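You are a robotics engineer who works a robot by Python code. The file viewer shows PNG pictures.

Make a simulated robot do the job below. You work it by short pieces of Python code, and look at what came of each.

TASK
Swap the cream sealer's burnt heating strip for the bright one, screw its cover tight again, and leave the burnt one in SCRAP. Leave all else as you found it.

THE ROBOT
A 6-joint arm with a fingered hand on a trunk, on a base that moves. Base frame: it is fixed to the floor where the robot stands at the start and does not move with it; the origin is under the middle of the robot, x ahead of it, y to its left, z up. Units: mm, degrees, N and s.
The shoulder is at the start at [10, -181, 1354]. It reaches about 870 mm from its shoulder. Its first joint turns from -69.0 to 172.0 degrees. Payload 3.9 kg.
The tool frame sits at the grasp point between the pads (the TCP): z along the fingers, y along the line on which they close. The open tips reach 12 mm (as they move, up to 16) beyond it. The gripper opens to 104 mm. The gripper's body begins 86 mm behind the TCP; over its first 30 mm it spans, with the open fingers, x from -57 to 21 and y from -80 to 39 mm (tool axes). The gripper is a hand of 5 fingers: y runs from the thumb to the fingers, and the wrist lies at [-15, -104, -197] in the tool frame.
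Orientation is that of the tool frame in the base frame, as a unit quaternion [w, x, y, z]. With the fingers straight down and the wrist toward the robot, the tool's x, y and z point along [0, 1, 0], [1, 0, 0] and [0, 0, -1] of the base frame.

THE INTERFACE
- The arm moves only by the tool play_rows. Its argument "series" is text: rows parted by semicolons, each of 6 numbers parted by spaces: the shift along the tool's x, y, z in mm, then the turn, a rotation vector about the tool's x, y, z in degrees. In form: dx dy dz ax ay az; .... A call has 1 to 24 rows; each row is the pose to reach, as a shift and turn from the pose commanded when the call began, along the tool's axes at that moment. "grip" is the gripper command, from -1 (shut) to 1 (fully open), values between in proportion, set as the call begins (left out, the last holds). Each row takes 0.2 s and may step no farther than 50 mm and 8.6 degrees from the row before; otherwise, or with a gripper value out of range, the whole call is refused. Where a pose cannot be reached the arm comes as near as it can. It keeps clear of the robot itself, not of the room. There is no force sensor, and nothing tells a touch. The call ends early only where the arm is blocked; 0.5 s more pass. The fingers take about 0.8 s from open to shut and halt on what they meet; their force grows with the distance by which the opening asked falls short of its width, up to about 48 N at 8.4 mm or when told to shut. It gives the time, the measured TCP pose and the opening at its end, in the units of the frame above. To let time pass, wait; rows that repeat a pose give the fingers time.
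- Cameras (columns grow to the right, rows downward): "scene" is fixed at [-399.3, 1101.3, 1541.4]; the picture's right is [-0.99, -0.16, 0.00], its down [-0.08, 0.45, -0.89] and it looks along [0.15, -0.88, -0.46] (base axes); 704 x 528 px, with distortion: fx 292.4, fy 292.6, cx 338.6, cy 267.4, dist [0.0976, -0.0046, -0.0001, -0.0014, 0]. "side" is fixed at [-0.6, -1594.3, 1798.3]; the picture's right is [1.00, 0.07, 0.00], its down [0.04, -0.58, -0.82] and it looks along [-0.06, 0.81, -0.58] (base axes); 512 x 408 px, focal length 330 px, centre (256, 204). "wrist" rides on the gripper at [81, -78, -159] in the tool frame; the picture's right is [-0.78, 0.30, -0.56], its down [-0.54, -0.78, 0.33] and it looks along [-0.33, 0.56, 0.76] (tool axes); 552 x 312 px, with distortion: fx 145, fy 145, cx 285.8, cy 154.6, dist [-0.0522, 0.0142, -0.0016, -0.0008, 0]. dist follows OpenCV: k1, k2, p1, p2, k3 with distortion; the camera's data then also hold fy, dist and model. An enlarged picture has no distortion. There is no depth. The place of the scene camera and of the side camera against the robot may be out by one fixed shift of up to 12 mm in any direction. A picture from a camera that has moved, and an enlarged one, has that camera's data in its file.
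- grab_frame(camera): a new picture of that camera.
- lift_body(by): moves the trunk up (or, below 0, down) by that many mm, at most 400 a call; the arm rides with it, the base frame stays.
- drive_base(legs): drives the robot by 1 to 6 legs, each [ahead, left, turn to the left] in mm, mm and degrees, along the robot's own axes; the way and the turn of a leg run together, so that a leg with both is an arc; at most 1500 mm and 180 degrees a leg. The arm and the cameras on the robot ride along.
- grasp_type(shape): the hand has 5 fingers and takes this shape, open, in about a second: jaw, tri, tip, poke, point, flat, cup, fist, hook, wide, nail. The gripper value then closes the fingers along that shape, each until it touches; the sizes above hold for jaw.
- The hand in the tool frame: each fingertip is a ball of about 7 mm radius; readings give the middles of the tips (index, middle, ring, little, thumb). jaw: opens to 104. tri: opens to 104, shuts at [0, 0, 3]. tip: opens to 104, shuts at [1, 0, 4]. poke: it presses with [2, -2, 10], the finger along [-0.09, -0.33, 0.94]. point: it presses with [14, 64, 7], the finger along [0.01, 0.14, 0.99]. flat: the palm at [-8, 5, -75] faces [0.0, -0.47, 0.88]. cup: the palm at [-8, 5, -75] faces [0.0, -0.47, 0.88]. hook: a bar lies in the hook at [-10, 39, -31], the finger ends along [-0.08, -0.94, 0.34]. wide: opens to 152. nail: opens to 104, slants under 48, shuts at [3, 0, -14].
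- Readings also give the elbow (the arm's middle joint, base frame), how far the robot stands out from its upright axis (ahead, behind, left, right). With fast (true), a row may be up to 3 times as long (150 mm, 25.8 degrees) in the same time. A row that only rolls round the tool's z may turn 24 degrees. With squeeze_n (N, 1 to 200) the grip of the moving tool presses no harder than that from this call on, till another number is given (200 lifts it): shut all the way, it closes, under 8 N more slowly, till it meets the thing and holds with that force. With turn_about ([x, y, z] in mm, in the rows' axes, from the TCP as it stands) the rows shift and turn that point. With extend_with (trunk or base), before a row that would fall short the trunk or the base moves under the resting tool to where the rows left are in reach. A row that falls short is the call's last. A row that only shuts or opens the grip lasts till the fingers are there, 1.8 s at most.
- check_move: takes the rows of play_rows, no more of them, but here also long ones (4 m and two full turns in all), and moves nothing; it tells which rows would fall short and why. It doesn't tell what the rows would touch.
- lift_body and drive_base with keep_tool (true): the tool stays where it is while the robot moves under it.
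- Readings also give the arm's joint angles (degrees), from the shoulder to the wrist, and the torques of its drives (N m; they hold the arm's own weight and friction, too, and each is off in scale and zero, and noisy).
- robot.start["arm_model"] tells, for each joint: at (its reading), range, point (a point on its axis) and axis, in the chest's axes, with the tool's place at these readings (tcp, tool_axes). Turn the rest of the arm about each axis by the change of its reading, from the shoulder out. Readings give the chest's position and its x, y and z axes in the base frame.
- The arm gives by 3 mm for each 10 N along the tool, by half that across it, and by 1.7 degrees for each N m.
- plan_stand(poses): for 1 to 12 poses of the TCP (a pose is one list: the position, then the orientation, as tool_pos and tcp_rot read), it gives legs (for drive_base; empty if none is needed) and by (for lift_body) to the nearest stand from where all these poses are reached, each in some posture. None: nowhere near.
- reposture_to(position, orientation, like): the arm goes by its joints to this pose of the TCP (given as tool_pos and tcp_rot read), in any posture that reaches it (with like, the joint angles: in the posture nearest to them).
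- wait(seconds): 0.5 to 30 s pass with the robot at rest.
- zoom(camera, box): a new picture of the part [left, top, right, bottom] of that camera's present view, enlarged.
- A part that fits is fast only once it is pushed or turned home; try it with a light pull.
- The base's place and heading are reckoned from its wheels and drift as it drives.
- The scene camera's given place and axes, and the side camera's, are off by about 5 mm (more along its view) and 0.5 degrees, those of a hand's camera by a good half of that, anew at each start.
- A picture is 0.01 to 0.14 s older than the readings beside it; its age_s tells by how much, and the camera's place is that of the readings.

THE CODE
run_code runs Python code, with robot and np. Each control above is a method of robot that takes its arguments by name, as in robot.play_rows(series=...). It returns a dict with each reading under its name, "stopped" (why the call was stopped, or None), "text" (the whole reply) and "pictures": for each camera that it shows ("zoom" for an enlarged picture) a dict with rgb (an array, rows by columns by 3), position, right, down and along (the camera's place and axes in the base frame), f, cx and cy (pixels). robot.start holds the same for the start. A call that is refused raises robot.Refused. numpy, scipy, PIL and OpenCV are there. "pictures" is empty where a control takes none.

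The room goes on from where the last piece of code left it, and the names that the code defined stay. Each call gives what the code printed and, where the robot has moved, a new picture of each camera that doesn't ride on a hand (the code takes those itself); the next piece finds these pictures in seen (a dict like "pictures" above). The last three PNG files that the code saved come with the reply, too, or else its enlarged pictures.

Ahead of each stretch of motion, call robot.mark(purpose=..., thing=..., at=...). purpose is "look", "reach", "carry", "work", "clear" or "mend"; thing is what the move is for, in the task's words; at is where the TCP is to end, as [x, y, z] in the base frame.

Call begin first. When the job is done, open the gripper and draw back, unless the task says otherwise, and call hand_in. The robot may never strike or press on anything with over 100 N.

Request:
begin()

```text
The code runs in /workdir/runs/start0.
clock: 0.0
tool_pos: [364.2, -490.2, 928.3]
tcp_rot: [-0.001, 0.707, 0.707, 0.002]
opening: 103.8
shape: jaw
fingertips: [[5.7, 57.7, 3.6], [-11.1, 59.0, 4.3], [-28.3, 59.4, 0.0], [-43.3, 57.3, -19.5], [-0.2, -58.1, 1.9]]
joint angles: [-36.6, 83.0, 0.0, 85.9, -83.5, 16.4, 165.8]
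joint torques: [6.51, 12.18, -0.95, 1.43, 0.47, -0.85, -0.11]
elbow: [8.7, -511.9, 1304.6]
trunk travel left (down, up): [-457.0, 0.0]
robot x, y, heading: [0.1, 2.3, 0.0]
stands out: [440.0, 284.0, 284.0, 610.0]
chest position: [-30.8, -6.8, 1353.0]
chest axes: [[1.0, 0.0, 0.0001], [0.0, 1.0, 0.0044], [-0.0001, -0.0044, 1.0]]
at 0 s; pictures: scene, side
```

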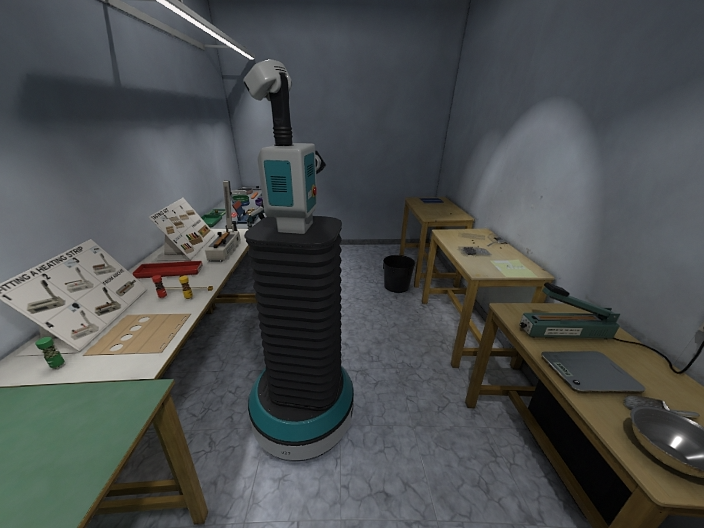

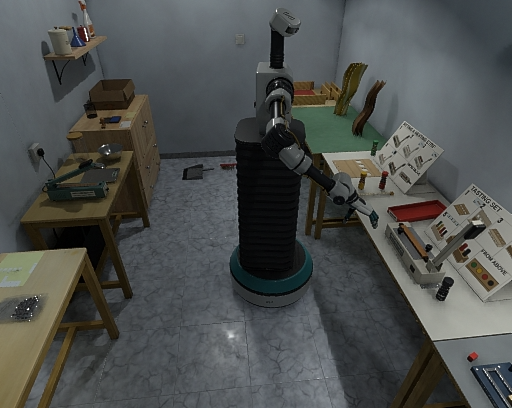

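```python
from PIL import Image
import json
print({k:v for k,v in robot.start.items() if k not in('pictures','text')})
def zoom(cam,box,name):
    r=robot.zoom(camera=cam,box=box)
    p=r['pictures']['zoom']
    Image.fromarray(p['rgb']).save(name)
    print(name,p['rgb'].shape,{k:v for k,v in p.items() if k!='rgb'})
    return p
z1=zoom('scene',[0,230,160,360],'a.png')
z2=zoom('side',[370,190,512,320],'b.png')
z3=zoom('side',[320,110,460,230],'c.png')
```

```text
{'stopped': None, 'clock': 0.0, 'tool_pos': [364.2, -490.2, 928.3], 'tcp_rot': [-0.001, 0.707, 0.707, 0.002], 'opening': 103.8, 'shape': 'jaw', 'fingertips': [[5.7, 57.7, 3.6], [-11.1, 59.0, 4.3], [-28.3, 59.4, 0.0], [-43.3, 57.3, -19.5], [-0.2, -58.1, 1.9]], 'joint angles': [-36.6, 83.0, 0.0, 85.9, -83.5, 16.4, 165.8], 'joint torques': [6.51, 12.18, -0.95, 1.43, 0.47, -0.85, -0.11], 'elbow': [8.7, -511.9, 1304.6], 'trunk travel left (down, up)': [-457.0, 0.0], 'robot x, y, heading': [0.1, 2.3, 0.0], 'stands out': [440.0, 284.0, 284.0, 610.0], 'chest position': [-30.8, -6.8, 1353.0], 'chest axes': [[1.0, 0.0, 0.0001], [0.0, 1.0, 0.0044], [-0.0001, -0.0044, 1.0]], 'arm_model': {'at': [-36.57, 83.01, 0.0, 85.95, -83.46, 16.4, 165.77], 'range': [[-66.0, 170.0], [-23.0, 147.0], [0.0, 0.0], [2.0, 144.0], [-164.0, 164.0], [-115.0, 115.0], [-172.0, 172.0]], 'point': [[40.3, -105.7, 1.5], [40.3, -175.4, 1.8], [33.1, -274.0, -7.4], [40.3, -504.1, -46.9], [113.6, -540.7, -106.7], [289.7, -495.8, -221.8], [322.8, -496.1, -265.7]], 'axis': [[0.0, -1.0, 0.0044], [-0.803, 0.0026, 0.5959], [0.0, 0.0, 0.0], [0.5915, -0.1183, 0.7976], [0.7959, -0.0728, -0.601], [0.1957, 0.9704, 0.1417], [0.6017, -0.0047, -0.7987]], 'slides': [False, False, False, False, False, False, False], 'tcp': [394.1, -482.0, -419.2], 'tool_axes': [[-0.0007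, 1.0, -0.0065], [1.0, 0.0007, -0.0001], [-0.0001, -0.0065, -1.0]]}}
a.png (525, 704, 3) {'position': array([-399.3, 1101.3, 1541.4]), 'right': array([-0.9863, -0.1647,  0.    ]), 'down': array([-0.0755,  0.4519, -0.8888]), 'along': array([ 0.1464, -0.8767, -0.4582]), 'f': 1229.8, 'cx': 1355.2, 'cy': 151.5, 'age_s': 0.042}
b.png (408, 512, 3) {'position': array([-6.0000e-01, -1.5943e+03,  1.7983e+03]), 'right': array([0.9975, 0.0708, 0.    ]), 'down': array([ 0.0409, -0.5765, -0.8161]), 'along': array([-0.0578,  0.814 , -0.578 ]), 'f': 1035.0, 'cx': -291.4, 'cy': 43.9, 'age_s': 0.023}
c.png (408, 512, 3) {'position': array([-6.0000e-01, -1.5943e+03,  1.7983e+03]), 'right': array([0.9975, 0.0708, 0.    ]), 'down': array([ 0.0409, -0.5765, -0.8161]), 'along': array([-0.0578,  0.814 , -0.578 ]), 'f': 1121.3, 'cx': -199.6, 'cy': 319.6, 'age_s': 0.023}
at 0 s; pictures: a.png, b.png, c.png
```

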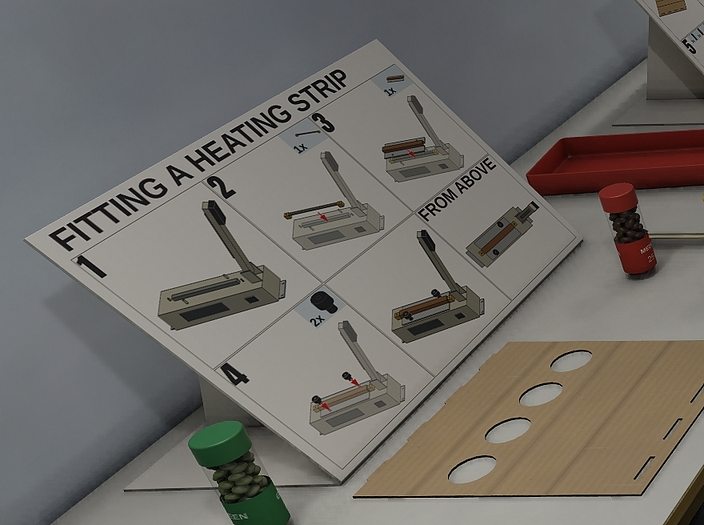

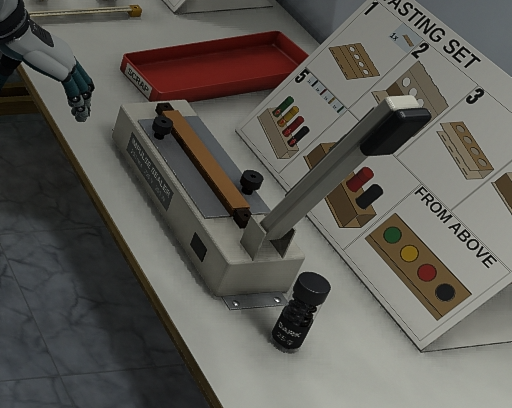

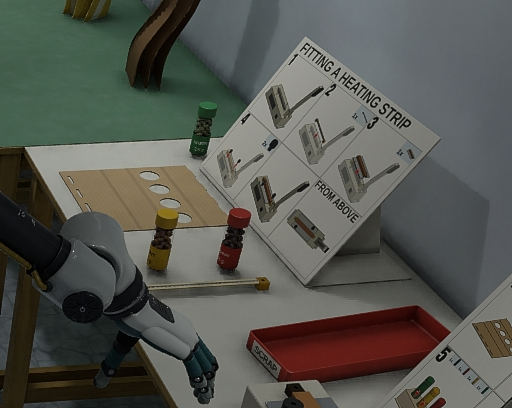

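```python
z1=zoom('scene',[20,270,80,320],'a.png')
z2=zoom('scene',[55,248,125,300],'b.png')
z3=zoom('scene',[55,290,125,345],'c.png')
```

```text
a.png (525, 704, 3) {'position': array([-399.3, 1101.3, 1541.4]), 'right': array([-0.9863, -0.1647,  0.    ]), 'down': array([-0.0755,  0.4519, -0.8888]), 'along': array([ 0.1464, -0.8767, -0.4582]), 'f': 3279.0, 'cx': 3335.7, 'cy': -26.6, 'age_s': 0.042}
b.png (525, 704, 3) {'position': array([-399.3, 1101.3, 1541.4]), 'right': array([-0.9863, -0.1647,  0.    ]), 'down': array([-0.0755,  0.4519, -0.8888]), 'along': array([ 0.1464, -0.8767, -0.4582]), 'f': 3097.4, 'cx': 2820.1, 'cy': 195.3, 'age_s': 0.042}
c.png (525, 704, 3) {'position': array([-399.3, 1101.3, 1541.4]), 'right': array([-0.9863, -0.1647,  0.    ]), 'down': array([-0.0755,  0.4519, -0.8888]), 'along': array([ 0.1464, -0.8767, -0.4582]), 'f': 2913.6, 'cx': 2669.1, 'cy': -209.0, 'age_s': 0.042}
at 0 s; pictures: a.png, b.png, c.png
```

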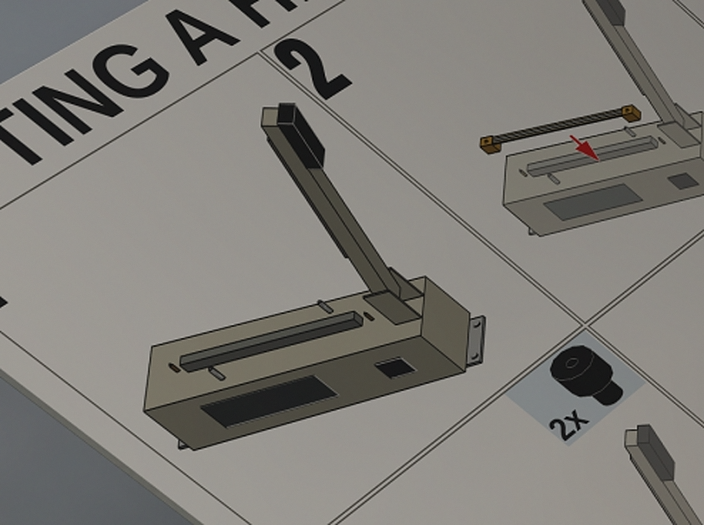

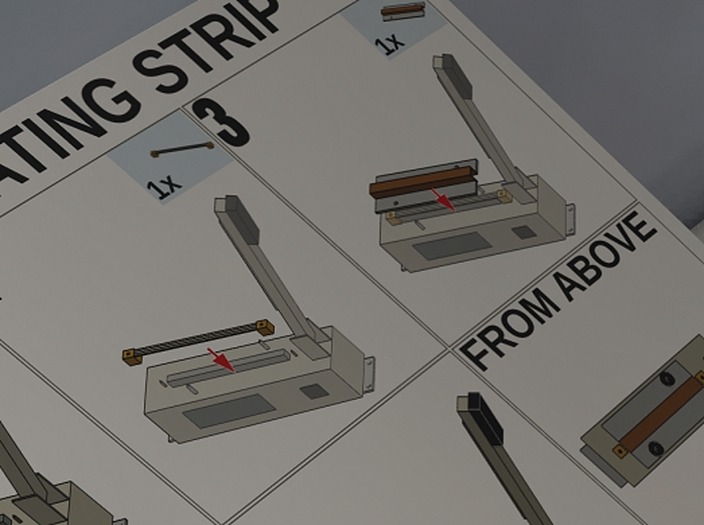

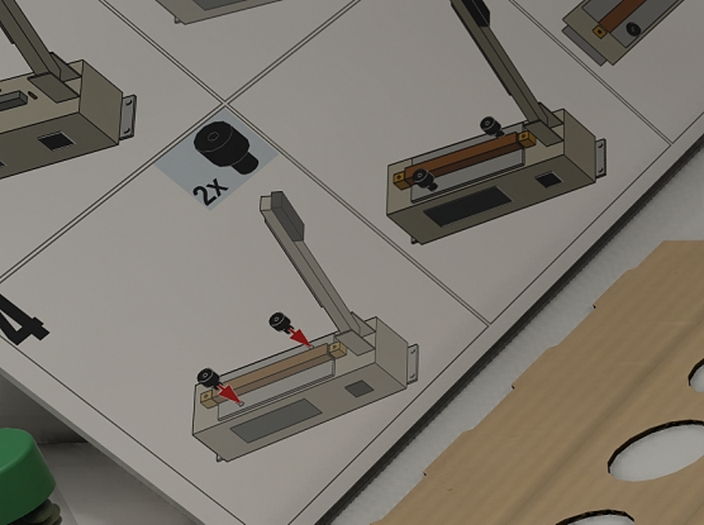

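```python
z4=zoom('side',[380,212,465,285],'a.png')
z5=zoom('scene',[190,215,260,270],'b.png')
z6=zoom('scene',[130,255,230,310],'c.png')
```

```text
a.png (408, 512, 3) {'position': array([-6.0000e-01, -1.5943e+03,  1.7983e+03]), 'right': array([0.9975, 0.0708, 0.    ]), 'down': array([ 0.0409, -0.5765, -0.8161]), 'along': array([-0.0578,  0.814 , -0.578 ]), 'f': 1843.2, 'cx': -674.6, 'cy': -44.7, 'age_s': 0.023}
b.png (525, 704, 3) {'position': array([-399.3, 1101.3, 1541.4]), 'right': array([-0.9863, -0.1647,  0.    ]), 'down': array([-0.0755,  0.4519, -0.8888]), 'along': array([ 0.1464, -0.8767, -0.4582]), 'f': 2819.7, 'cx': 1425.4, 'cy': 499.7, 'age_s': 0.042}
c.png (525, 704, 3) {'position': array([-399.3, 1101.3, 1541.4]), 'right': array([-0.9863, -0.1647,  0.    ]), 'down': array([-0.0755,  0.4519, -0.8888]), 'along': array([ 0.1464, -0.8767, -0.4582]), 'f': 2230.2, 'cx': 1518.9, 'cy': 148.9, 'age_s': 0.042}
at 0 s; pictures: a.png, b.png, c.png
```

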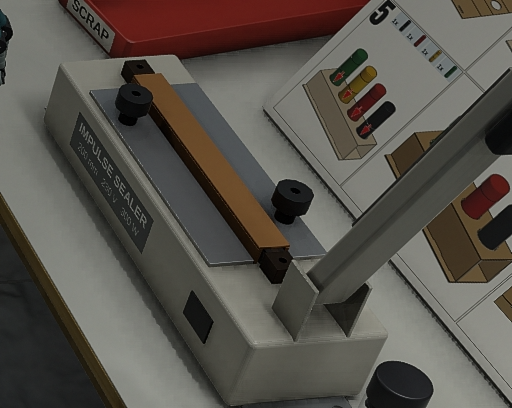

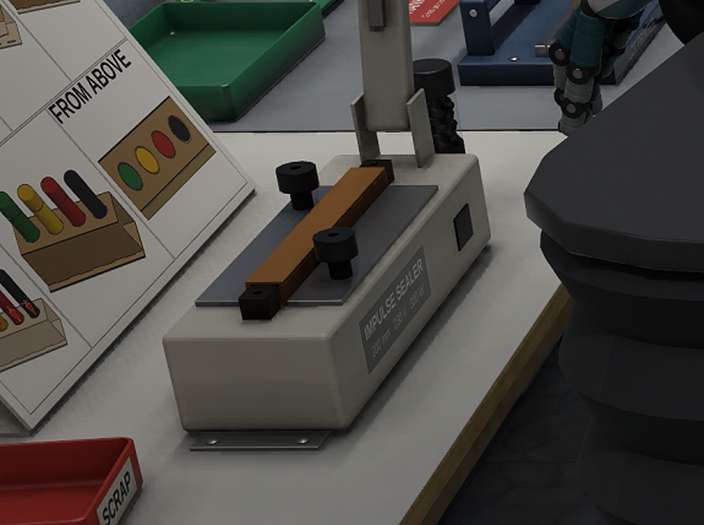

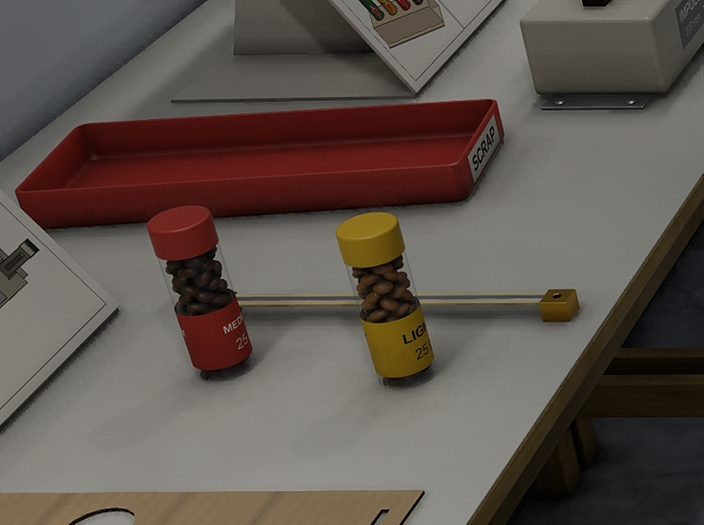

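```python
import cv2
from scipy.spatial.transform import Rotation as Rot
np.set_printoptions(precision=1,suppress=True,linewidth=150)
def ray(p,u,v):
    if 'dist' in p and p['dist'] is not None:
        K=np.array([[p['f'],0,p['cx']],[0,p.get('fy',p['f']),p['cy']],[0,0,1]],float)
        x,y=cv2.undistortPointsIter(np.array([[[u,v]]],float),K,np.array(p['dist'],float),None,None,(3,100,1e-9))[0,0]
    else:
        x,y=(u-p['cx'])/p['f'],(v-p['cy'])/p['f']
    d=np.array(p['along'])+x*np.array(p['right'])+y*np.array(p['down'])
    return np.array(p['position'],float),d/np.linalg.norm(d)
def tri(*obs):
    A=np.zeros((3,3));b=np.zeros(3);rs=[]
    for p,u,v in obs:
        o,d=ray(p,u,v);M=np.eye(3)-np.outer(d,d);A+=M;b+=M@o;rs.append((o,M))
    X=np.linalg.solve(A,b)
    return X,[round(float(np.linalg.norm(M@(X-o))),1) for o,M in rs]
def onz(p,u,v,z):
    o,d=ray(p,u,v);return o+d*(z-o[2])/d[2]
def proj(p,X):
    X=np.array(X,float)-np.array(p['position']);a=X@p['along'];x=X@p['right']/a;y=X@p['down']/a
    if 'dist' in p and p['dist'] is not None:
        k1,k2,p1,p2,k3=p['dist'];r2=x*x+y*y;c=1+k1*r2+k2*r2*r2+k3*r2**3
        x,y=x*c+2*p1*x*y+p2*(r2+2*x*x),y*c+p1*(r2+2*y*y)+2*p2*x*y
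    return np.array([p['cx']+p['f']*x,p['cy']+p.get('fy',p['f'])*y])
print('nutA top',tri((z4,134,92),(z5,335,233)))
print('nutB top',tri((z4,292,188),(z5,297,167)))
print('endA top',tri((z4,138,66),(z5,259,292)))
print('endB top',tri((z4,279,259),(z5,377,163)))
print('plate corner near A -x',tri((z4,90,91),(z5,343,302)))
print('plate corner near A +x',tri((z4,196,84),(z5,195,302)))
print('plate corner near B -x',tri((z4,209,265),(z5,438,185)))
print('cover top A corner -x',tri((z4,136,75),(z5,279,283)))
print('cover top A corner +x',tri((z4,161,73),(z5,246,283)))
print('cover top B corner -x',tri((z4,260,249),(z5,386,168)))
print('cover top B corner +x',tri((z4,289,247),(z5,351,168)))
z7=zoom('side',[345,180,410,225],'a.png')
z8=zoom('side',[380,190,460,235],'b.png')
z9=zoom('side',[425,205,495,290],'c.png')
```

```text
nutA top (array([ 556.3, -428.9,  871.7]), [1.2, 1.2])
nutB top (array([ 640.8, -534.3,  871.9]), [1.2, 1.2])
endA top (array([ 579.8, -371.9,  853.6]), [1.0, 1.0])
endB top (array([ 616.8, -592.4,  854.8]), [1.3, 1.3])
plate corner near A -x (array([ 538.1, -392.9,  841.4]), [0.2, 0.2])
plate corner near A +x (array([ 628. , -376.5,  841.3]), [1.2, 1.2])
plate corner near B -x (array([ 572.1, -589.3,  842.5]), [1.4, 1.4])
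cover top A corner -x (array([ 574. , -385.4,  854.5]), [0.8, 0.8])
cover top A corner +x (array([ 594.5, -381.9,  854.7]), [0.5, 0.5])
cover top B corner -x (array([ 605.9, -583.8,  855.2]), [0.9, 0.9])
cover top B corner +x (array([ 628.6, -579.2,  855. ]), [1.7, 1.7])
a.png (408, 512, 3) {'position': array([   -0.6, -1594.3,  1798.3]), 'right': array([1. , 0.1, 0. ]), 'down': array([ 0. , -0.6, -0.8]), 'along': array([-0.1,  0.8, -0.6]), 'f': 2597.7, 'cx': -701.0, 'cy': 215.8, 'age_s': 0.023}
b.png (408, 512, 3) {'position': array([   -0.6, -1594.3,  1798.3]), 'right': array([1. , 0.1, 0. ]), 'down': array([ 0. , -0.6, -0.8]), 'along': array([-0.1,  0.8, -0.6]), 'f': 2110.6, 'cx': -793.6, 'cy': 149.6, 'age_s': 0.023}
c.png (408, 512, 3) {'position': array([   -0.6, -1594.3,  1798.3]), 'right': array([1. , 0.1, 0. ]), 'down': array([ 0. , -0.6, -0.8]), 'along': array([-0.1,  0.8, -0.6]), 'f': 1583.0, 'cx': -716.8, 'cy': -4.8, 'age_s': 0.023}
at 0 s; pictures: a.png, b.png, c.png
```

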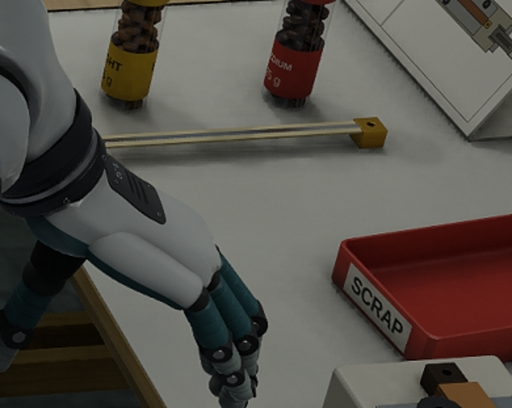

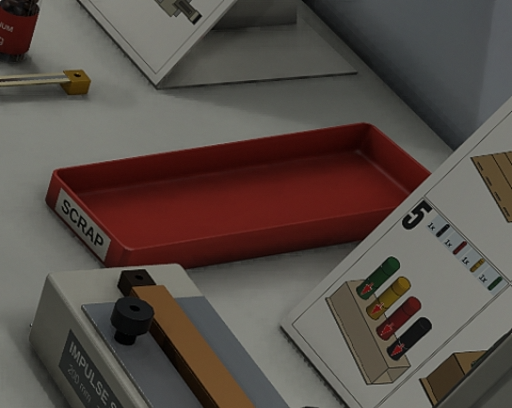

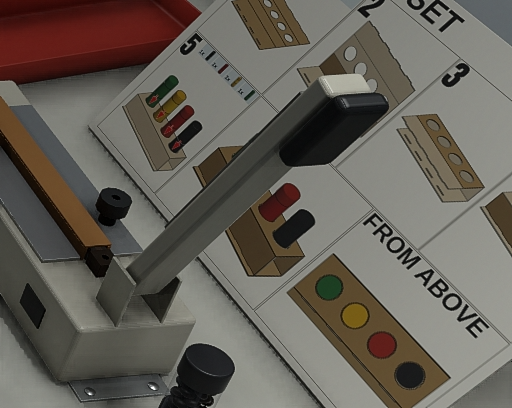

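```python
np.set_printoptions(precision=2,suppress=True,linewidth=150)
print('tray rim near -x,+y',tri((z8,55,171),(z6,466,164)))
print('tray rim -x,-y',tri((z8,125,251),(z6,497,100)))
print('tray rim +x,+y',tri((z8,367,124),(z6,18,190)))
print('sealer foot screws',tri((z9,88,391),(z9,88,391),(z9,88,391)) if False else '')
print('card corner on table',tri((z7,472,138),(z6,119,311)))
print('card2 corner on table',tri((z8,281,326),(z6,415,96)))
za=zoom('scene',[205,172,255,240],'a.png')
zb=zoom('scene',[185,275,225,303],'b.png')
zc=zoom('side',[320,150,420,225],'c.png')
```

```text
tray rim near -x,+y (array([ 581.72, -172.53,  799.91]), [2.6, 2.6])
tray rim -x,-y (array([ 613.59, -269.76,  799.  ]), [1.5, 1.5])
tray rim +x,+y (array([862.47, -81.34, 799.75]), [1.1, 1.1])
sealer foot screws 
card corner on table (array([724.74,   7.38, 769.96]), [1.5, 1.5])
card2 corner on table (array([ 721.32, -318.57,  770.82]), [0.7, 0.7])
a.png (525, 704, 3) {'position': array([-399.3, 1101.3, 1541.4]), 'right': array([-0.99, -0.16,  0.  ]), 'down': array([-0.08,  0.45, -0.89]), 'along': array([ 0.15, -0.88, -0.46]), 'f': 2298.2, 'cx': 1187.9, 'cy': 735.6, 'age_s': 0.042}
b.png (525, 704, 3) {'position': array([-399.3, 1101.3, 1541.4]), 'right': array([-0.99, -0.16,  0.  ]), 'down': array([-0.08,  0.45, -0.89]), 'along': array([ 0.15, -0.88, -0.46]), 'f': 4910.4, 'cx': 2544.5, 'cy': -93.5, 'age_s': 0.042}
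c.png (408, 512, 3) {'position': array([   -0.6, -1594.3,  1798.3]), 'right': array([1.  , 0.07, 0.  ]), 'down': array([ 0.04, -0.58, -0.82]), 'along': array([-0.06,  0.81, -0.58]), 'f': 1688.5, 'cx': -327.7, 'cy': 288.5, 'age_s': 0.023}
at 0 s; pictures: a.png, b.png, c.png
```

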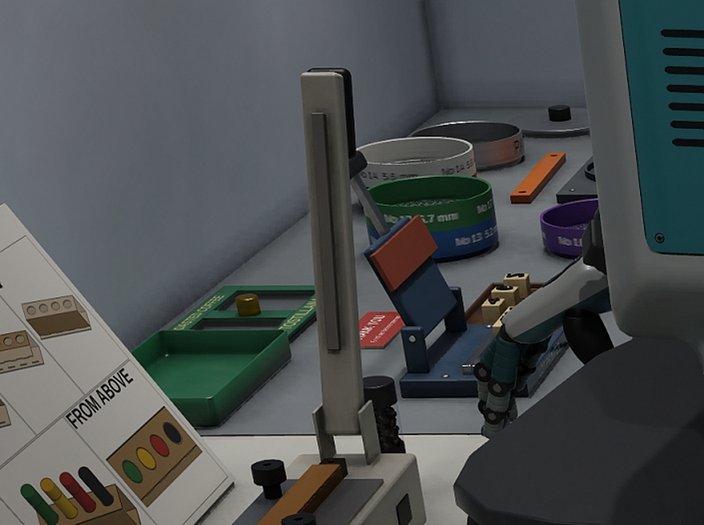

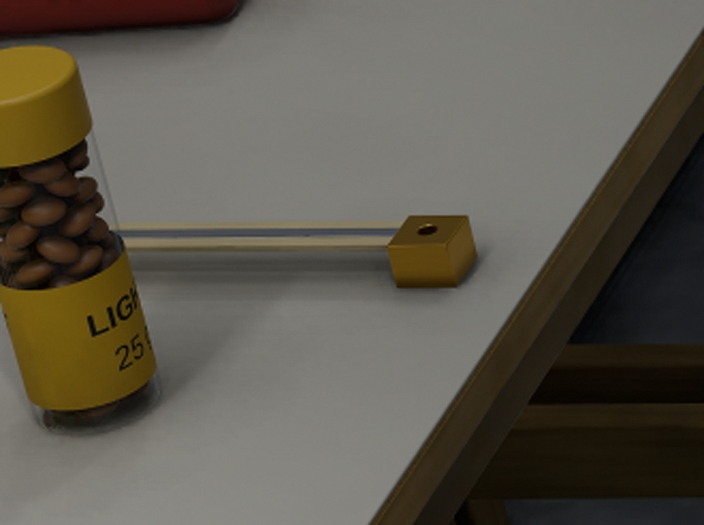

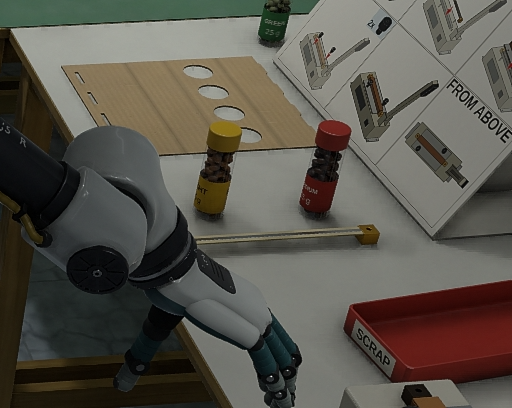

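```python
print('lever top', tri((za,322,70),(z9,345,82)))
print('yellow cap',tri((zc,224,130),(z6,369,227)))
print('red cap',tri((zc,334,129),(z6,181,220)))
print('dark cap',tri((z9,207,361),(za,378,381)))
print('new strip ends',onz(z7,371,124,784),onz(zb,428,230,784),onz(z6,557,296,784))
print('table edge',onz(zb,372,520,770),onz(zb,703,30,770),onz(z5,400,523,770),onz(z5,560,287,770),onz(z4,0,195,770),onz(z4,124,405,770))
print('sealer top corners',tri((z4,62,62),(z5,328,338)),tri((z4,177,55),(z5,163,338)),tri((z4,250,345),(z5,478,157)))
print('card2', onz(z2,0,0,770), onz(robot.start['pictures']['side'],486,302,770), tri((robot.start['pictures']['side'],473,183),(robot.start['pictures']['scene'],149,216)))
r=robot.grab_frame(camera='wrist');w0=r['pictures']['wrist'];print({k:v for k,v in w0.items() if k!='rgb'})
Image.fromarray(w0['rgb']).resize((1104,624),Image.LANCZOS).save('a.png')
print(r['text'])
```

```text
lever top (array([ 642.24, -726.91, 1150.56]), [3.4, 3.4])
yellow cap (array([486.56,  46.63, 875.82]), [0.9, 0.9])
red cap (array([606.4 ,  57.14, 875.69]), [0.5, 0.5])
dark cap (array([ 640.67, -727.82,  879.56]), [1.3, 1.3])
new strip ends [650.28   0.75 784.  ] [431.08 -35.98 784.  ] [431.37 -35.71 784.  ]
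table edge [377.64  88.52 770.  ] [ 426.4  -188.61  770.  ] [ 436.57 -245.95  770.  ] [ 497.62 -595.19  770.  ] [ 469.26 -444.54  770.  ] [ 508.   -662.71  770.  ]
sealer top corners (array([ 526.74, -350.55,  836.58]), [0.5, 0.5]) (array([ 625.97, -333.49,  836.47]), [0.0, 0.0]) (array([ 578.98, -660.94,  836.51]), [1.2, 1.2])
card2 [1613.15 -347.36  770.  ] [ 814.02 -726.96  770.  ] (array([ 865.18, -291.39, 1035.57]), [1.2, 1.2])
{'position': array([ 284.9, -408.2, 1087.5]), 'right': array([ 0.3 , -0.78,  0.56]), 'down': array([-0.78, -0.53, -0.33]), 'along': array([ 0.56, -0.33, -0.76]), 'f': 145.0, 'cx': 285.8, 'cy': 154.6, 'fy': 145.0, 'dist': array([-0.05,  0.01, -0.  , -0.  ,  0.  ]), 'model': 'radial', 'age_s': 0.037}
taken
at 0 s; pictures: a.png
```

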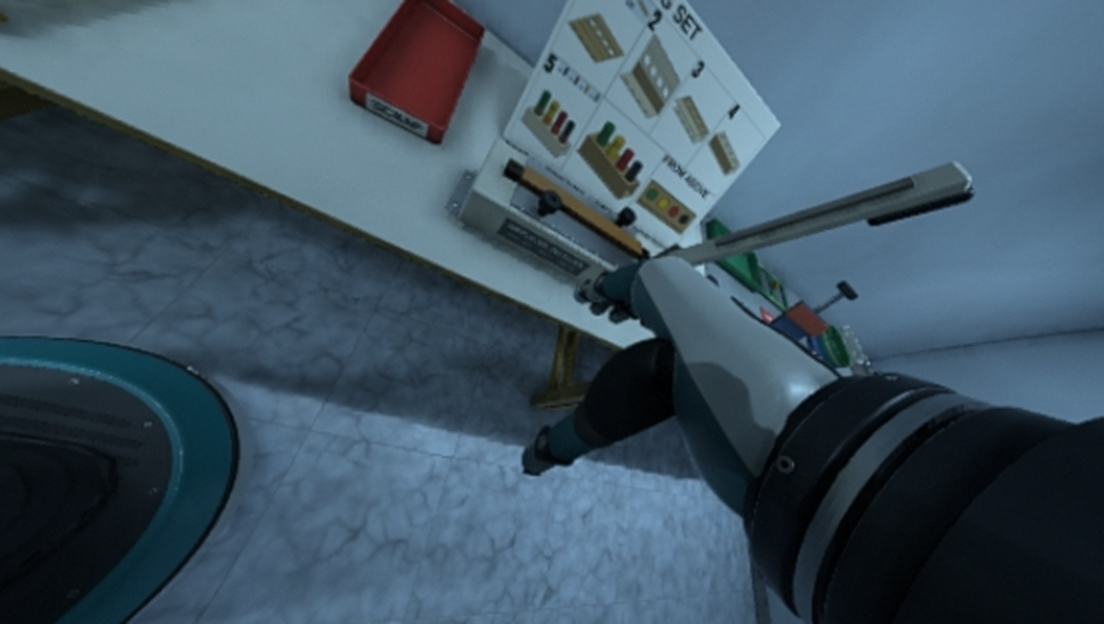

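```python
zw0=zoom('wrist',[235,65,335,140],'a.png')
zh=zoom('side',[320,165,390,235],'b.png')
zs=zoom('side',[392,218,436,256],'c.png')
```

```text
a.png (315, 552, 3) {'position': array([ 284.9, -408.2, 1087.5]), 'right': array([ 0.3 , -0.78,  0.56]), 'down': array([-0.78, -0.53, -0.33]), 'along': array([ 0.56, -0.33, -0.76]), 'f': 593.0, 'cx': 278.9, 'cy': 374.0, 'age_s': 0.037}
b.png (408, 512, 3) {'position': array([   -0.6, -1594.3,  1798.3]), 'right': array([1.  , 0.07, 0.  ]), 'down': array([ 0.04, -0.58, -0.82]), 'along': array([-0.06,  0.81, -0.58]), 'f': 1922.2, 'cx': -321.0, 'cy': 227.3, 'age_s': 0.023}
c.png (408, 512, 3) {'position': array([   -0.6, -1594.3,  1798.3]), 'right': array([1.  , 0.07, 0.  ]), 'down': array([ 0.04, -0.58, -0.82]), 'along': array([-0.06,  0.81, -0.58]), 'f': 3540.9, 'cx': -1440.4, 'cy': -150.3, 'age_s': 0.023}
at 0 s; pictures: a.png, b.png, c.png
```

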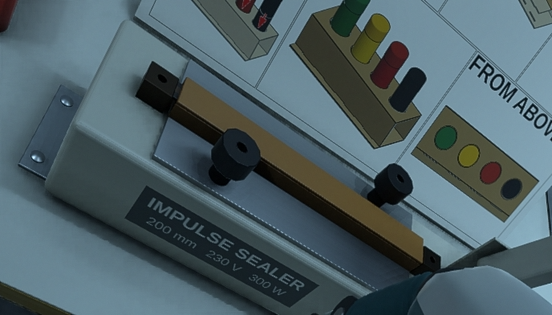

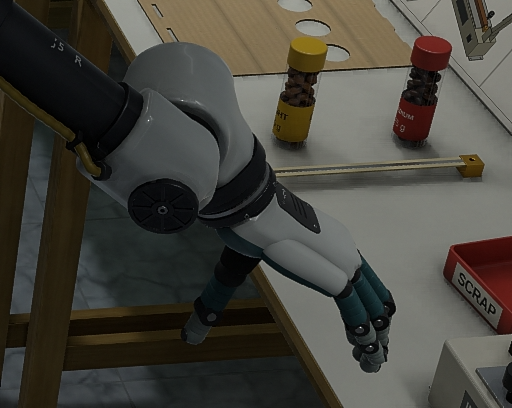

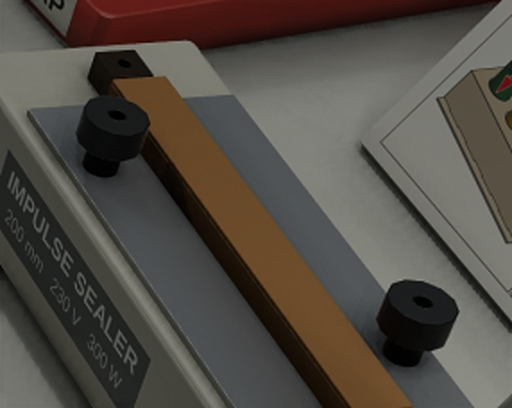

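```python
AM=robot.start['arm_model']
Q0=np.array(AM['at']);PT=np.array(AM['point']);AX=np.array(AM['axis']);RG=np.array(AM['range'])
T0=np.array(AM['tcp']);R0=np.array(AM['tool_axes']).T
IDX=[0,1,3,4,5,6]
def rv(a,ang):
    a=a/np.linalg.norm(a);K=np.array([[0,-a[2],a[1]],[a[2],0,-a[0]],[-a[1],a[0],0]]);return np.eye(3)+np.sin(ang)*K+(1-np.cos(ang))*K@K
def fk(q):
    R=np.eye(3);t=np.zeros(3);pts=[];axs=[]
    for i in IDX:
        pts.append(R@PT[i]+t);axs.append(R@AX[i]/np.linalg.norm(AX[i]))
        Ri=rv(AX[i],np.radians(q[i]-Q0[i]));t=R@(PT[i]-Ri@PT[i])+t;R=R@Ri
    return R@T0+t,R@R0,np.array(pts),np.array(axs)
def ik(p,R,q,it=40):
    q=np.array(q,float)
    for k in range(it):
        pc,Rc,pts,axs=fk(q)
        e=np.r_[p-pc,200*Rot.from_matrix(R@Rc.T).as_rotvec()]
        if np.linalg.norm(e)<0.05:return q,True
        J=np.vstack([np.cross(axs,pc-pts).T,200*axs.T])
        dq=np.linalg.solve(J.T@J+25*np.eye(6),J.T@e)
        m=np.abs(dq).max()
        if m>0.3:dq*=0.3/m
        q[IDX]+=np.degrees(dq)
    return q,np.linalg.norm(e)<0.5
def Rpsi(psi):
    c,s=np.cos(np.radians(psi)),np.sin(np.radians(psi))
    return np.array([[-s,c,0],[c,s,0],[0,0,-1.]]).T
def tochest(p,R,st):
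    x,y,h,dz=st;Rb=Rot.from_euler('z',h,degrees=True).as_matrix()
    c=np.array([x,y,0])+Rb@np.array([-30.9,-9.1,1353+dz]);return Rb.T@(np.array(p)-c),Rb.T@R,c,Rb
def inlim(q,m=0): return all(RG[i,0]+m<=q[i]<=RG[i,1]-m for i in IDX)
def sweep(p,st,flip=False,psis=range(-150,151,15)):
    pc,Rc,c,Rb=tochest(p,Rpsi(0),st)
    qs=Q0.copy()
    if flip: qs[4]+=180;qs[5]*=-1;qs[6]-=180
    q0,ok=ik(pc,Rc,qs,100);out={}
    for sg in(1,-1):
        q=q0.copy()
        for ps in range(0,sg*151,sg*5):
            pc,Rc,c,Rb=tochest(p,Rpsi(ps),st);q1,ok=ik(pc,Rc,q)
            if ok:q=q1
            if ps in psis: out[ps]=(q1,ok,c+Rb@fk(q1)[2][2],c+Rb@fk(q1)[2][4])
    return dict(sorted(out.items()))
NA=np.array([556.3,-428.9,865]);NB=np.array([640.8,-534.3,865])
print(fk(Q0)[2])
for st in [(130,-150,0,0),(130,-150,0,-150)]:
  for N in (NA,NB):
    print(st,N)
    for ps,(q,ok,el,wr) in sweep(N,st).items(): print(ps,q.round(0),ok,inlim(q),el.round(0),wr.round(0))
```

```text
1.    7.    0.   96. -211.  104.  260.] True False [ 232. -374. 1038.] [ 541. -324. 1062.]
-75 [   7.    9.    0.  101. -207.   96.  249.] True False [ 208. -387. 1034.] [ 515. -332. 1062.]
-60 [   3.   13.    0.  104. -199.   88.  239.] True False [ 186. -409. 1034.] [ 491. -346. 1062.]
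-45 [   0.   18.    0.  106. -189.   80.  229.] True False [ 169. -437. 1040.] [ 472. -366. 1062.]
-30 [  -2.   23.    0.  105. -178.   72.  217.] True False [ 158. -467. 1051.] [ 458. -390. 1062.]
-15 [  -3.   28.    0.  102. -165.   63.  203.] True False [ 152. -493. 1063.] [ 452. -416. 1062.]
0 [  -4.   32.    0.   98. -151.   56.  185.] True False [ 152. -512. 1074.] [ 452. -444. 1062.]
15 [  -2.   34.    0.   92. -136.   53.  163.] True True [ 157. -520. 1080.] [ 459. -470. 1062.]
30 [   0.   34.    0.   86. -123.   56.  140.] True True [ 170. -521. 1082.] [ 473. -494. 1062.]
45 [   4.   33.    0.   79. -115.   63.  120.] True True [ 188. -518. 1082.] [ 493. -513. 1062.]
60 [   9.   32.    0.   72. -112.   73.  103.] True True [ 213. -511. 1083.] [ 517. -527. 1062.]
75 [  15.   30.    0.   65. -113.   83.   88.] True True [ 241. -503. 1087.] [ 544. -534. 1062.]
90 [  21.   28.    0.   58. -118.   93.   74.] True True [ 270. -493. 1093.] [ 571. -533. 1062.]
105 [  26.   26.    0.   52. -125.  101.   60.] True True [ 298. -482. 1103.] [ 598. -526. 1062.]
120 [  31.   24.    0.   46. -133.  108.   45.] True True [ 322. -470. 1113.] [ 622. -512. 1062.]
135 [  35.   22.    0.   43. -144.  113.   31.] True True [ 341. -458. 1121.] [ 641. -492. 1062.]
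150 [  38.   19.    0.   42. -154.  117.   17.] True False [ 354. -445. 1126.] [ 654. -468. 1062.]
(130, -150, 0, 0) [ 640.8 -534.3  865. ]
-150 [  51.   16.    0.   28. -195.  105.  312.] False False [ 405. -429. 1179.] [ 698. -455. 1074.]
-135 [  62.   15.    0.    6. -204.   89.  305.] False False [ 436. -421. 1232.] [ 699. -448. 1065.]
-120 [  42.   15.    0.   44. -204.   99.  287.] True False [ 377. -423. 1140.] [ 680. -436. 1062.]
-105 [  34.   16.    0.   58. -204.   97.  273.] True False [ 344. -427. 1110.] [ 653. -430. 1062.]
-90 [  28.   18.    0.   68. -201.   92.  261.] True False [ 314. -436. 1091.] [ 626. -430. 1062.]
-75 [  23.   20.    0.   75. -196.   85.  249.] True False [ 288. -450. 1081.] [ 599. -437. 1062.]
-60 [  19.   24.    0.   79. -188.   77.  237.] True False [ 265. -468. 1078.] [ 576. -451. 1062.]
-45 [  16.   27.    0.   80. -178.   68.  224.] True False [ 247. -488. 1081.] [ 556. -471. 1062.]
-30 [  14.   31.    0.   78. -166.   60.  208.] True False [ 235. -507. 1087.] [ 543. -495. 1062.]
-15 [  13.   34.    0.   74. -152.   53.  188.] True False [ 230. -520. 1094.] [ 536. -522. 1062.]
0 [  14.   35.    0.   68. -136.   50.  163.] True True [ 233. -526. 1100.] [ 536. -549. 1062.]
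15 [  17.   35.    0.   60. -122.   52.  138.] True True [ 245. -526. 1105.] [ 544. -576. 1062.]
30 [  21.   35.    0.   51. -114.   58.  116.] True True [ 267. -523. 1113.] [ 558. -599. 1062.]
45 [  28.   34.    0.   40. -111.   67.   96.] True True [ 297. -519. 1127.] [ 578. -619. 1062.]
60 [  38.   32.    0.   25. -115.   75.   77.] True True [ 337. -512. 1155.] [ 602. -632. 1062.]
75 [  45.   31.    0.   17. -121.   82.   62.] False True [ 359. -507. 1175.] [ 619. -627. 1067.]
90 [  47.   30.    0.   17. -128.   92.   51.] False True [ 368. -500. 1180.] [ 633. -610. 1073.]
105 [  49.   28.    0.   17. -136.  100.   38.] False True [ 377. -493. 1185.] [ 648. -590. 1079.]
120 [  51.   27.    0.   17. -146.  106.   25.] False True [ 387. -484. 1191.] [ 662. -569. 1084.]
135 [  52.   25.    0.   17. -155.  109.   12.] False True [ 396. -475. 1196.] [ 674. -547. 1087.]
150 [  54.   23.    0.   17. -164.  111.   -0.] False False [ 403. -465. 1201.] [ 685. -525. 1088.]
(130, -150, 0, -150) [ 556.3 -428.9  865. ]
-150 [  35.   12.    0.   88. -206.  150.  301.] True False [ 348. -405.  955.] [ 639. -364. 1062.]
-135 [  31.    9.    0.   96. -218.  146.  280.] True False [ 333. -388.  940.] [ 619. -344. 1062.]
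-120 [  27.    7.    0.  103. -223.  140.  264.] True False [ 315. -376.  926.] [ 595. -331. 1062.]
-105 [  23.    7.    0.  110. -223.  133.  252.] True False [ 296. -374.  914.] [ 569. -324. 1062.]
-90 [  19.    8.    0.  115. -217.  126.  243.] True False [ 275. -384.  906.] [ 541. -324. 1062.]
-75 [  16.   13.    0.  119. -207.  121.  236.] True False [ 256. -408.  902.] [ 515. -332. 1062.]
-60 [  13.   19.    0.  122. -194.  114.  231.] True False [ 238. -443.  907.] [ 491. -346. 1062.]
-45 [  10.   26.    0.  123. -180.  107.  227.] True False [ 222. -483.  919.] [ 472. -366. 1062.]
-30 [   8.   34.    0.  122. -166.   97.  221.] True False [ 207. -522.  939.] [ 458. -390. 1062.]
-15 [   6.   41.    0.  119. -153.   86.  212.] True False [ 195. -555.  962.] [ 452. -416. 1062.]
0 [   5.   47.    0.  115. -140.   76.  199.] True False [ 187. -577.  983.] [ 452. -444. 1062.]
15 [   4.   49.    0.  110. -128.   70.  181.] True False [ 185. -587.  993.] [ 459. -470. 1062.]
30 [   6.   49.    0.  104. -117.   69.  160.] True True [ 190. -585.  993.] [ 473. -494. 1062.]
45 [   9.   46.    0.   97. -109.   75.  140.] True True [ 205. -575.  985.] [ 493. -513. 1062.]
60 [  14.   43.    0.   91. -105.   84.  123.] True True [ 226. -561.  978.] [ 517. -527. 1062.]
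75 [  19.   39.    0.   84. -105.   95.  107.] True True [ 252. -545.  974.] [ 544. -534. 1062.]
90 [  25.   36.    0.   77. -108.  106.   93.] True True [ 280. -528.  974.] [ 571. -533. 1062.]
105 [  30.   32.    0.   72. -114.  116.   79.] True False [ 305. -511.  977.] [ 598. -526. 1062.]
120 [  34.   29.    0.   67. -122.  125.   64.] True False [ 327. -495.  982.] [ 622. -512. 1062.]
135 [  37.   26.    0.   65. -131.  133.   48.] True False [ 344. -480.  987.] [ 641. -492. 1062.]
150 [  39.   23.    0.   65. -143.  139.   30.] True False [ 356. -465.  989.] [ 654. -468. 1062.]
(130, -150, 0, -150) [ 640.8 -534.3  865. ]
-150 [  55.   19.    0.   48. -200.  128.  302.] True False [ 412. -444. 1050.] [ 724. -469. 1062.]
-135 [  48.   19.    0.   61. -205.  127.  287.] True False [ 394. -441. 1019.] [ 704. -450. 1062.]
-120 [  43.   19.    0.   72. -206.  124.  272.] True False [ 374. -441.  995.] [ 680. -436. 1062.]
-105 [  38.   20.    0.   81. -204.  120.  260.] True False [ 353. -448.  977.] [ 653. -430. 1062.]
-90 [  33.   22.    0.   88. -199.  114.  250.] True False [ 331. -461.  964.] [ 626. -430. 1062.]
-75 [  29.   26.    0.   93. -191.  107.  240.] True False [ 308. -481.  959.] [ 599. -437. 1062.]
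-60 [  25.   31.    0.   96. -180.  100.  232.] True False [ 287. -506.  961.] [ 576. -451. 1062.]
-45 [  22.   36.    0.   97. -169.   91.  223.] True False [ 267. -531.  969.] [ 556. -471. 1062.]
-30 [  20.   41.    0.   95. -157.   82.  211.] True False [ 251. -553.  981.] [ 543. -495. 1062.]
-15 [  18.   45.    0.   92. -145.   74.  196.] True False [ 241. -569.  992.] [ 536. -522. 1062.]
0 [  18.   47.    0.   87. -132.   69.  177.] True False [ 238. -576.  999.] [ 536. -549. 1062.]
15 [  20.   47.    0.   80. -121.   68.  156.] True True [ 244. -576. 1002.] [ 544. -576. 1062.]
30 [  23.   45.    0.   72. -113.   73.  136.] True True [ 260. -570. 1003.] [ 558. -600. 1062.]
45 [  29.   43.    0.   64. -110.   81.  117.] True True [ 283. -560. 1008.] [ 578. -619. 1062.]
60 [  36.   40.    0.   54. -111.   90.  100.] True True [ 311. -549. 1018.] [ 602. -632. 1062.]
75 [  44.   38.    0.   43. -117.   99.   83.] True True [ 342. -537. 1036.] [ 628. -639. 1062.]
90 [  52.   35.    0.   31. -126.  106.   65.] True True [ 372. -525. 1063.] [ 656. -639. 1062.]
105 [  64.   33.    0.   13. -140.  108.   45.] True True [ 403. -513. 1111.] [ 682. -631. 1062.]
120 [  66.   30.    0.   13. -149.  115.   31.] False True [ 412. -502. 1115.] [ 697. -606. 1065.]
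135 [  67.   28.    0.   13. -159.  119.   17.] False False [ 420. -491. 1121.] [ 710. -581. 1066.]
150 [  69.   26.    0.   13. -169.  121.    2.] False False [ 428. -480. 1126.] [ 722. -556. 1067.]
at 0 s; pictures: none, as the robot has not moved
```

```python
import itertools,time
def segd(a,b,c,d):
    s=np.linspace(0,1,12)[:,None];P=a+s*(b-a);u=d-c;t=np.clip((P-c)@u/(u@u),0,1)[:,None];return np.linalg.norm(P-(c+t*u),axis=1).min()
LV0=np.array([622,-630,850.]);LV1=np.array([642,-727,1150.])
poses=[(NA+[0,0,5],p) for p in(0,-50,-95,0,50,90)]+[(NB+[0,0,5],p) for p in(10,-50,-110)]+[(np.array([598,-482,852.]),10),(np.array([500,-200,785.]),10),(np.array([720,-182,790.]),-72),(np.array([540,-17,785.]),10),(np.array([540,-17,785.]),99.5)]
def evalst(st,verbose=False):
    q=np.array([0,32,0,98,29,-56,5.]);worst=1e9
    for p,ps in poses:
        pc,Rc,c,Rb=tochest(p,Rpsi(ps),st);q,ok=ik(pc,Rc,q,30)
        if not ok:return -99
        m=min(min(q[i]-RG[i,0],RG[i,1]-q[i]) for i in IDX if i!=3)
        m=min(m,q[3]-28,144-q[3],abs(q[5])-20)
        pts=fk(q)[2];el=c+Rb@pts[2];wr=c+Rb@pts[4]
        if verbose:print(p,ps,q.round(0),el.round(0),wr.round(0),round(m),round(segd(el,wr,LV0,LV1)))
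        worst=min(worst,m)
    return worst
res=[];t=time.time()
vv=np.array([0.9862,0.1655]);uu=np.array([0.1655,-0.9862])
for dv,du,h,dz in itertools.product((60,100,140),(50,125,200,275),(0,15,30,45,60),(0,-60,-120)):
    xy=dv*vv+du*uu;st=(xy[0],xy[1],h,dz);res.append((evalst(st),dv,du,h,dz))
res.sort(reverse=True);print(time.time()-t)
for r in res[:30]:print(np.round(r,1))
```

```text
8.515976190567017
[-10.8 140.  125.   15.    0. ]
[-13.4 100.  125.   15.  -60. ]
[-16.2 140.  200.   15.    0. ]
[-18.9 140.   50.    0.  -60. ]
[-19.6 100.  200.   15.  -60. ]
[ -21.7  100.    50.     0.  -120. ]
[-27.3 140.  275.   15.  -60. ]
[ -27.4  140.    50.     0.  -120. ]
[-28.4 140.  125.    0.  -60. ]
[ -30.3  100.   275.    15.  -120. ]
[ -31.9  100.   125.     0.  -120. ]
[ -39.8  140.   125.     0.  -120. ]
[ -47.1  140.   200.     0.  -120. ]
[-99 140 275  60   0]
[-99 140 275  60 -60]
[ -99  140  275   60 -120]
[-99 140 275  45   0]
[-99 140 275  45 -60]
[ -99  140  275   45 -120]
[-99 140 275  30   0]
[-99 140 275  30 -60]
[ -99  140  275   30 -120]
[-99 140 275  15   0]
[ -99  140  275   15 -120]
[-99 140 275   0   0]
[-99 140 275   0 -60]
[ -99  140  275    0 -120]
[-99 140 200  60   0]
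[-99 140 200  60 -60]
[ -99  140  200   60 -120]
at 0 s; pictures: none, as the robot has not moved
```

```python
for dv,du,h,dz in [(140,125,15,0),(140,200,10,0)]:
    xy=dv*vv+du*uu;st=(xy[0],xy[1],h,dz);print(st);evalst(st,True)
zt=zoom('side',[215,100,335,320],'a.png')
zt2=zoom('scene',[130,200,380,470],'b.png')
```

```text
(np.float64(158.75549999999998), np.float64(-100.10499999999999), 15, 0)
[ 556.3 -428.9  870. ] 0 [-38.  48.   0. 114.   9. -42.  52.] [ 173. -545. 1164.] [ 452. -444. 1067.] 22 303
[ 556.3 -428.9  870. ] -50 [-20.  23.   0. 112. -14. -80.  77.] [ 175. -423. 1059.] [ 478. -359. 1067.] 32 359
[ 556.3 -428.9  870. ] -95 [  -4.   15.    0.   99.  -20. -107.  105.] [ 246. -358. 1034.] [ 550. -324. 1067.] 8 367
[ 556.3 -428.9  870. ] 0 [-38.  48.   0. 114.   9. -42.  52.] [ 173. -545. 1164.] [ 452. -444. 1067.] 22 303
[ 556.3 -428.9  870. ] 50 [-38.  71.   0. 109.  81. -25. -31.] [ 256. -590. 1254.] [ 501. -519. 1067.] 5 217
[ 556.3 -428.9  870. ] 90 [-14.  59.   0.  94.  96. -70. -82.] [ 277. -553. 1182.] [ 571. -533. 1067.] 45 170
[ 640.8 -534.3  870. ] 10 [-24.  60.   0.  92.  51. -30.  12.] [ 251. -563. 1192.] [ 541. -567. 1067.] 10 157
[ 640.8 -534.3  870. ] -50 [-11.  39.   0.  93.   3. -69.  76.] [ 253. -485. 1099.] [ 562. -464. 1067.] 46 235
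[ 640.8 -534.3  870. ] -110 [  15.   27.    0.   70.   -7. -102.  113.] [ 354. -397. 1078.] [ 662. -431. 1067.] 13 258
[ 598. -482.  852.] 10 [-31.  54.   0. 101.  33. -31.  27.] [ 213. -556. 1176.] [ 498. -515. 1049.] 11 217
[ 500. -200.  785.] 10 [-24. -12.   0. 107. -12. -46.   2.] [  97. -236. 1047.] [ 400. -233.  982.] 11 474
[ 720. -182.  790.] -72 [ 34. -11.   0.  31. -47. -75. 110.] [ 400. -165. 1102.] [673. -87. 987.] 3 546
[540. -17. 785.] 10 [ -9. -34.   0.  83. -43. -38.  14.] [ 153. -103. 1078.] [440. -50. 982.] -11 622
[540. -17. 785.] 99.5 [  9. -16.   0.  81.  21. -86. -83.] [ 270. -169. 1045.] [ 572. -118.  982.] 7 532
(np.float64(171.16799999999998), np.float64(-174.07), 10, 0)
[ 556.3 -428.9  870. ] 0 [-22.  19.   0. 119.   5. -60.  22.] [ 143. -478. 1054.] [ 452. -444. 1067.] 25 303
[ 556.3 -428.9  870. ] -50 [-12.  -1.   0. 109. -32. -79.  61.] [ 173. -358. 1025.] [ 478. -359. 1067.] 22 359
[ 556.3 -428.9  870. ] -95 [   1.   -4.    0.   95.  -40. -104.   98.] [ 247. -327. 1025.] [ 550. -324. 1067.] 11 367
[ 556.3 -428.9  870. ] 0 [-22.  19.   0. 119.   5. -60.  22.] [ 143. -478. 1054.] [ 452. -444. 1067.] 25 303
[ 556.3 -428.9  870. ] 50 [-20.  42.   0. 115.  56. -56. -29.] [ 195. -583. 1114.] [ 501. -519. 1067.] 29 217
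[ 556.3 -428.9  870. ] 90 [ -5.  40.   0. 103.  75. -83. -73.] [ 258. -562. 1100.] [ 571. -533. 1067.] 32 170
[ 640.8 -534.3  870. ] 10 [-12.  42.   0. 100.  36. -49.   9.] [ 229. -576. 1108.] [ 541. -567. 1067.] 29 157
[ 640.8 -534.3  870. ] -50 [ -2.  20.   0.  95. -13. -76.  65.] [ 254. -465. 1044.] [ 562. -464. 1067.] 39 235
[ 640.8 -534.3  870. ] -110 [  19.   13.    0.   71.  -22. -106.  111.] [ 355. -405. 1059.] [ 662. -431. 1067.] 9 258
[ 598. -482.  852.] 10 [-18.  33.   0. 108.  24. -51.  12.] [ 188. -544. 1083.] [ 498. -515. 1049.] 31 217
[ 500. -200.  785.] 10 [-22. -30.   0. 101. -23. -41.  -8.] [ 107. -207. 1076.] [ 400. -233.  982.] -7 474
a.png (408, 512, 3) {'position': array([   -0.6, -1594.3,  1798.3]), 'right': array([1.  , 0.07, 0.  ]), 'down': array([ 0.04, -0.58, -0.82]), 'along': array([-0.06,  0.81, -0.58]), 'f': 611.6, 'cx': 220.8, 'cy': 192.9, 'age_s': 0.023}
b.png (525, 704, 3) {'position': array([-399.3, 1101.3, 1541.4]), 'right': array([-0.99, -0.16,  0.  ]), 'down': array([-0.08,  0.45, -0.89]), 'along': array([ 0.15, -0.88, -0.46]), 'f': 588.0, 'cx': 510.0, 'cy': 134.5, 'age_s': 0.042}
at 0 s; pictures: a.png, b.png
```

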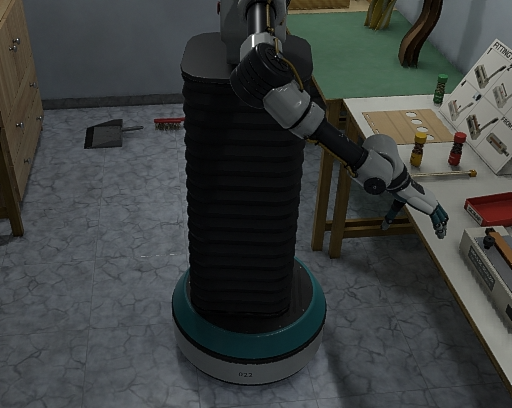

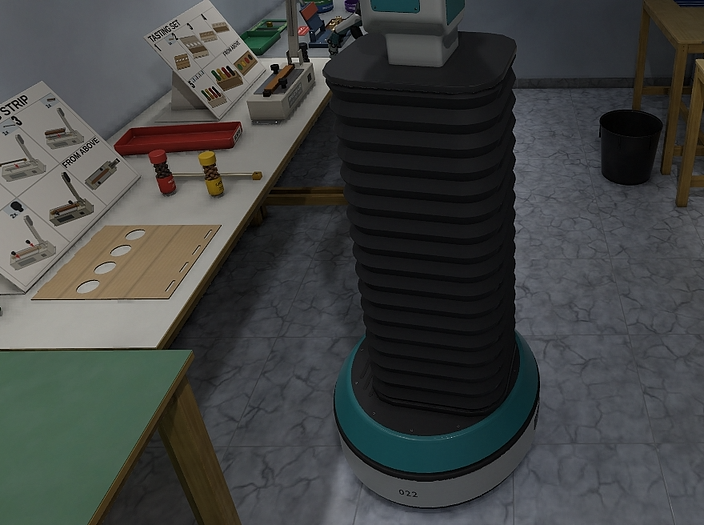

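```python
for z in (1080,1100,1120,1140):
    print(z,'side',[onz(zt,u,v,z).round(0)[:2].tolist() for u,v in[(182,72),(192,37),(311,72),(305,38),(240,78)]],'scene',[onz(zt2,u,v,z).round(0)[:2].tolist() for u,v in[(324,72),(350,86),(485,87),(516,45),(500,35)]])
```

```text
1080 side [[-223.0, -2.0], [-224.0, 265.0], [139.0, 23.0], [133.0, 282.0], [-58.0, -31.0]] scene [[192.0, -6.0], [105.0, 59.0], [-167.0, 19.0], [-188.0, -252.0], [-136.0, -323.0]]
1100 side [[-217.0, -47.0], [-218.0, 213.0], [136.0, -22.0], [129.0, 229.0], [-57.0, -74.0]] scene [[167.0, 42.0], [84.0, 105.0], [-177.0, 66.0], [-197.0, -193.0], [-147.0, -262.0]]
1120 side [[-211.0, -91.0], [-212.0, 161.0], [132.0, -67.0], [126.0, 177.0], [-55.0, -118.0]] scene [[141.0, 90.0], [62.0, 150.0], [-187.0, 113.0], [-206.0, -135.0], [-158.0, -200.0]]
1140 side [[-205.0, -135.0], [-206.0, 110.0], [128.0, -112.0], [122.0, 125.0], [-54.0, -161.0]] scene [[115.0, 138.0], [40.0, 195.0], [-197.0, 160.0], [-216.0, -76.0], [-170.0, -138.0]]
at 0 s; pictures: none, as the robot has not moved
```

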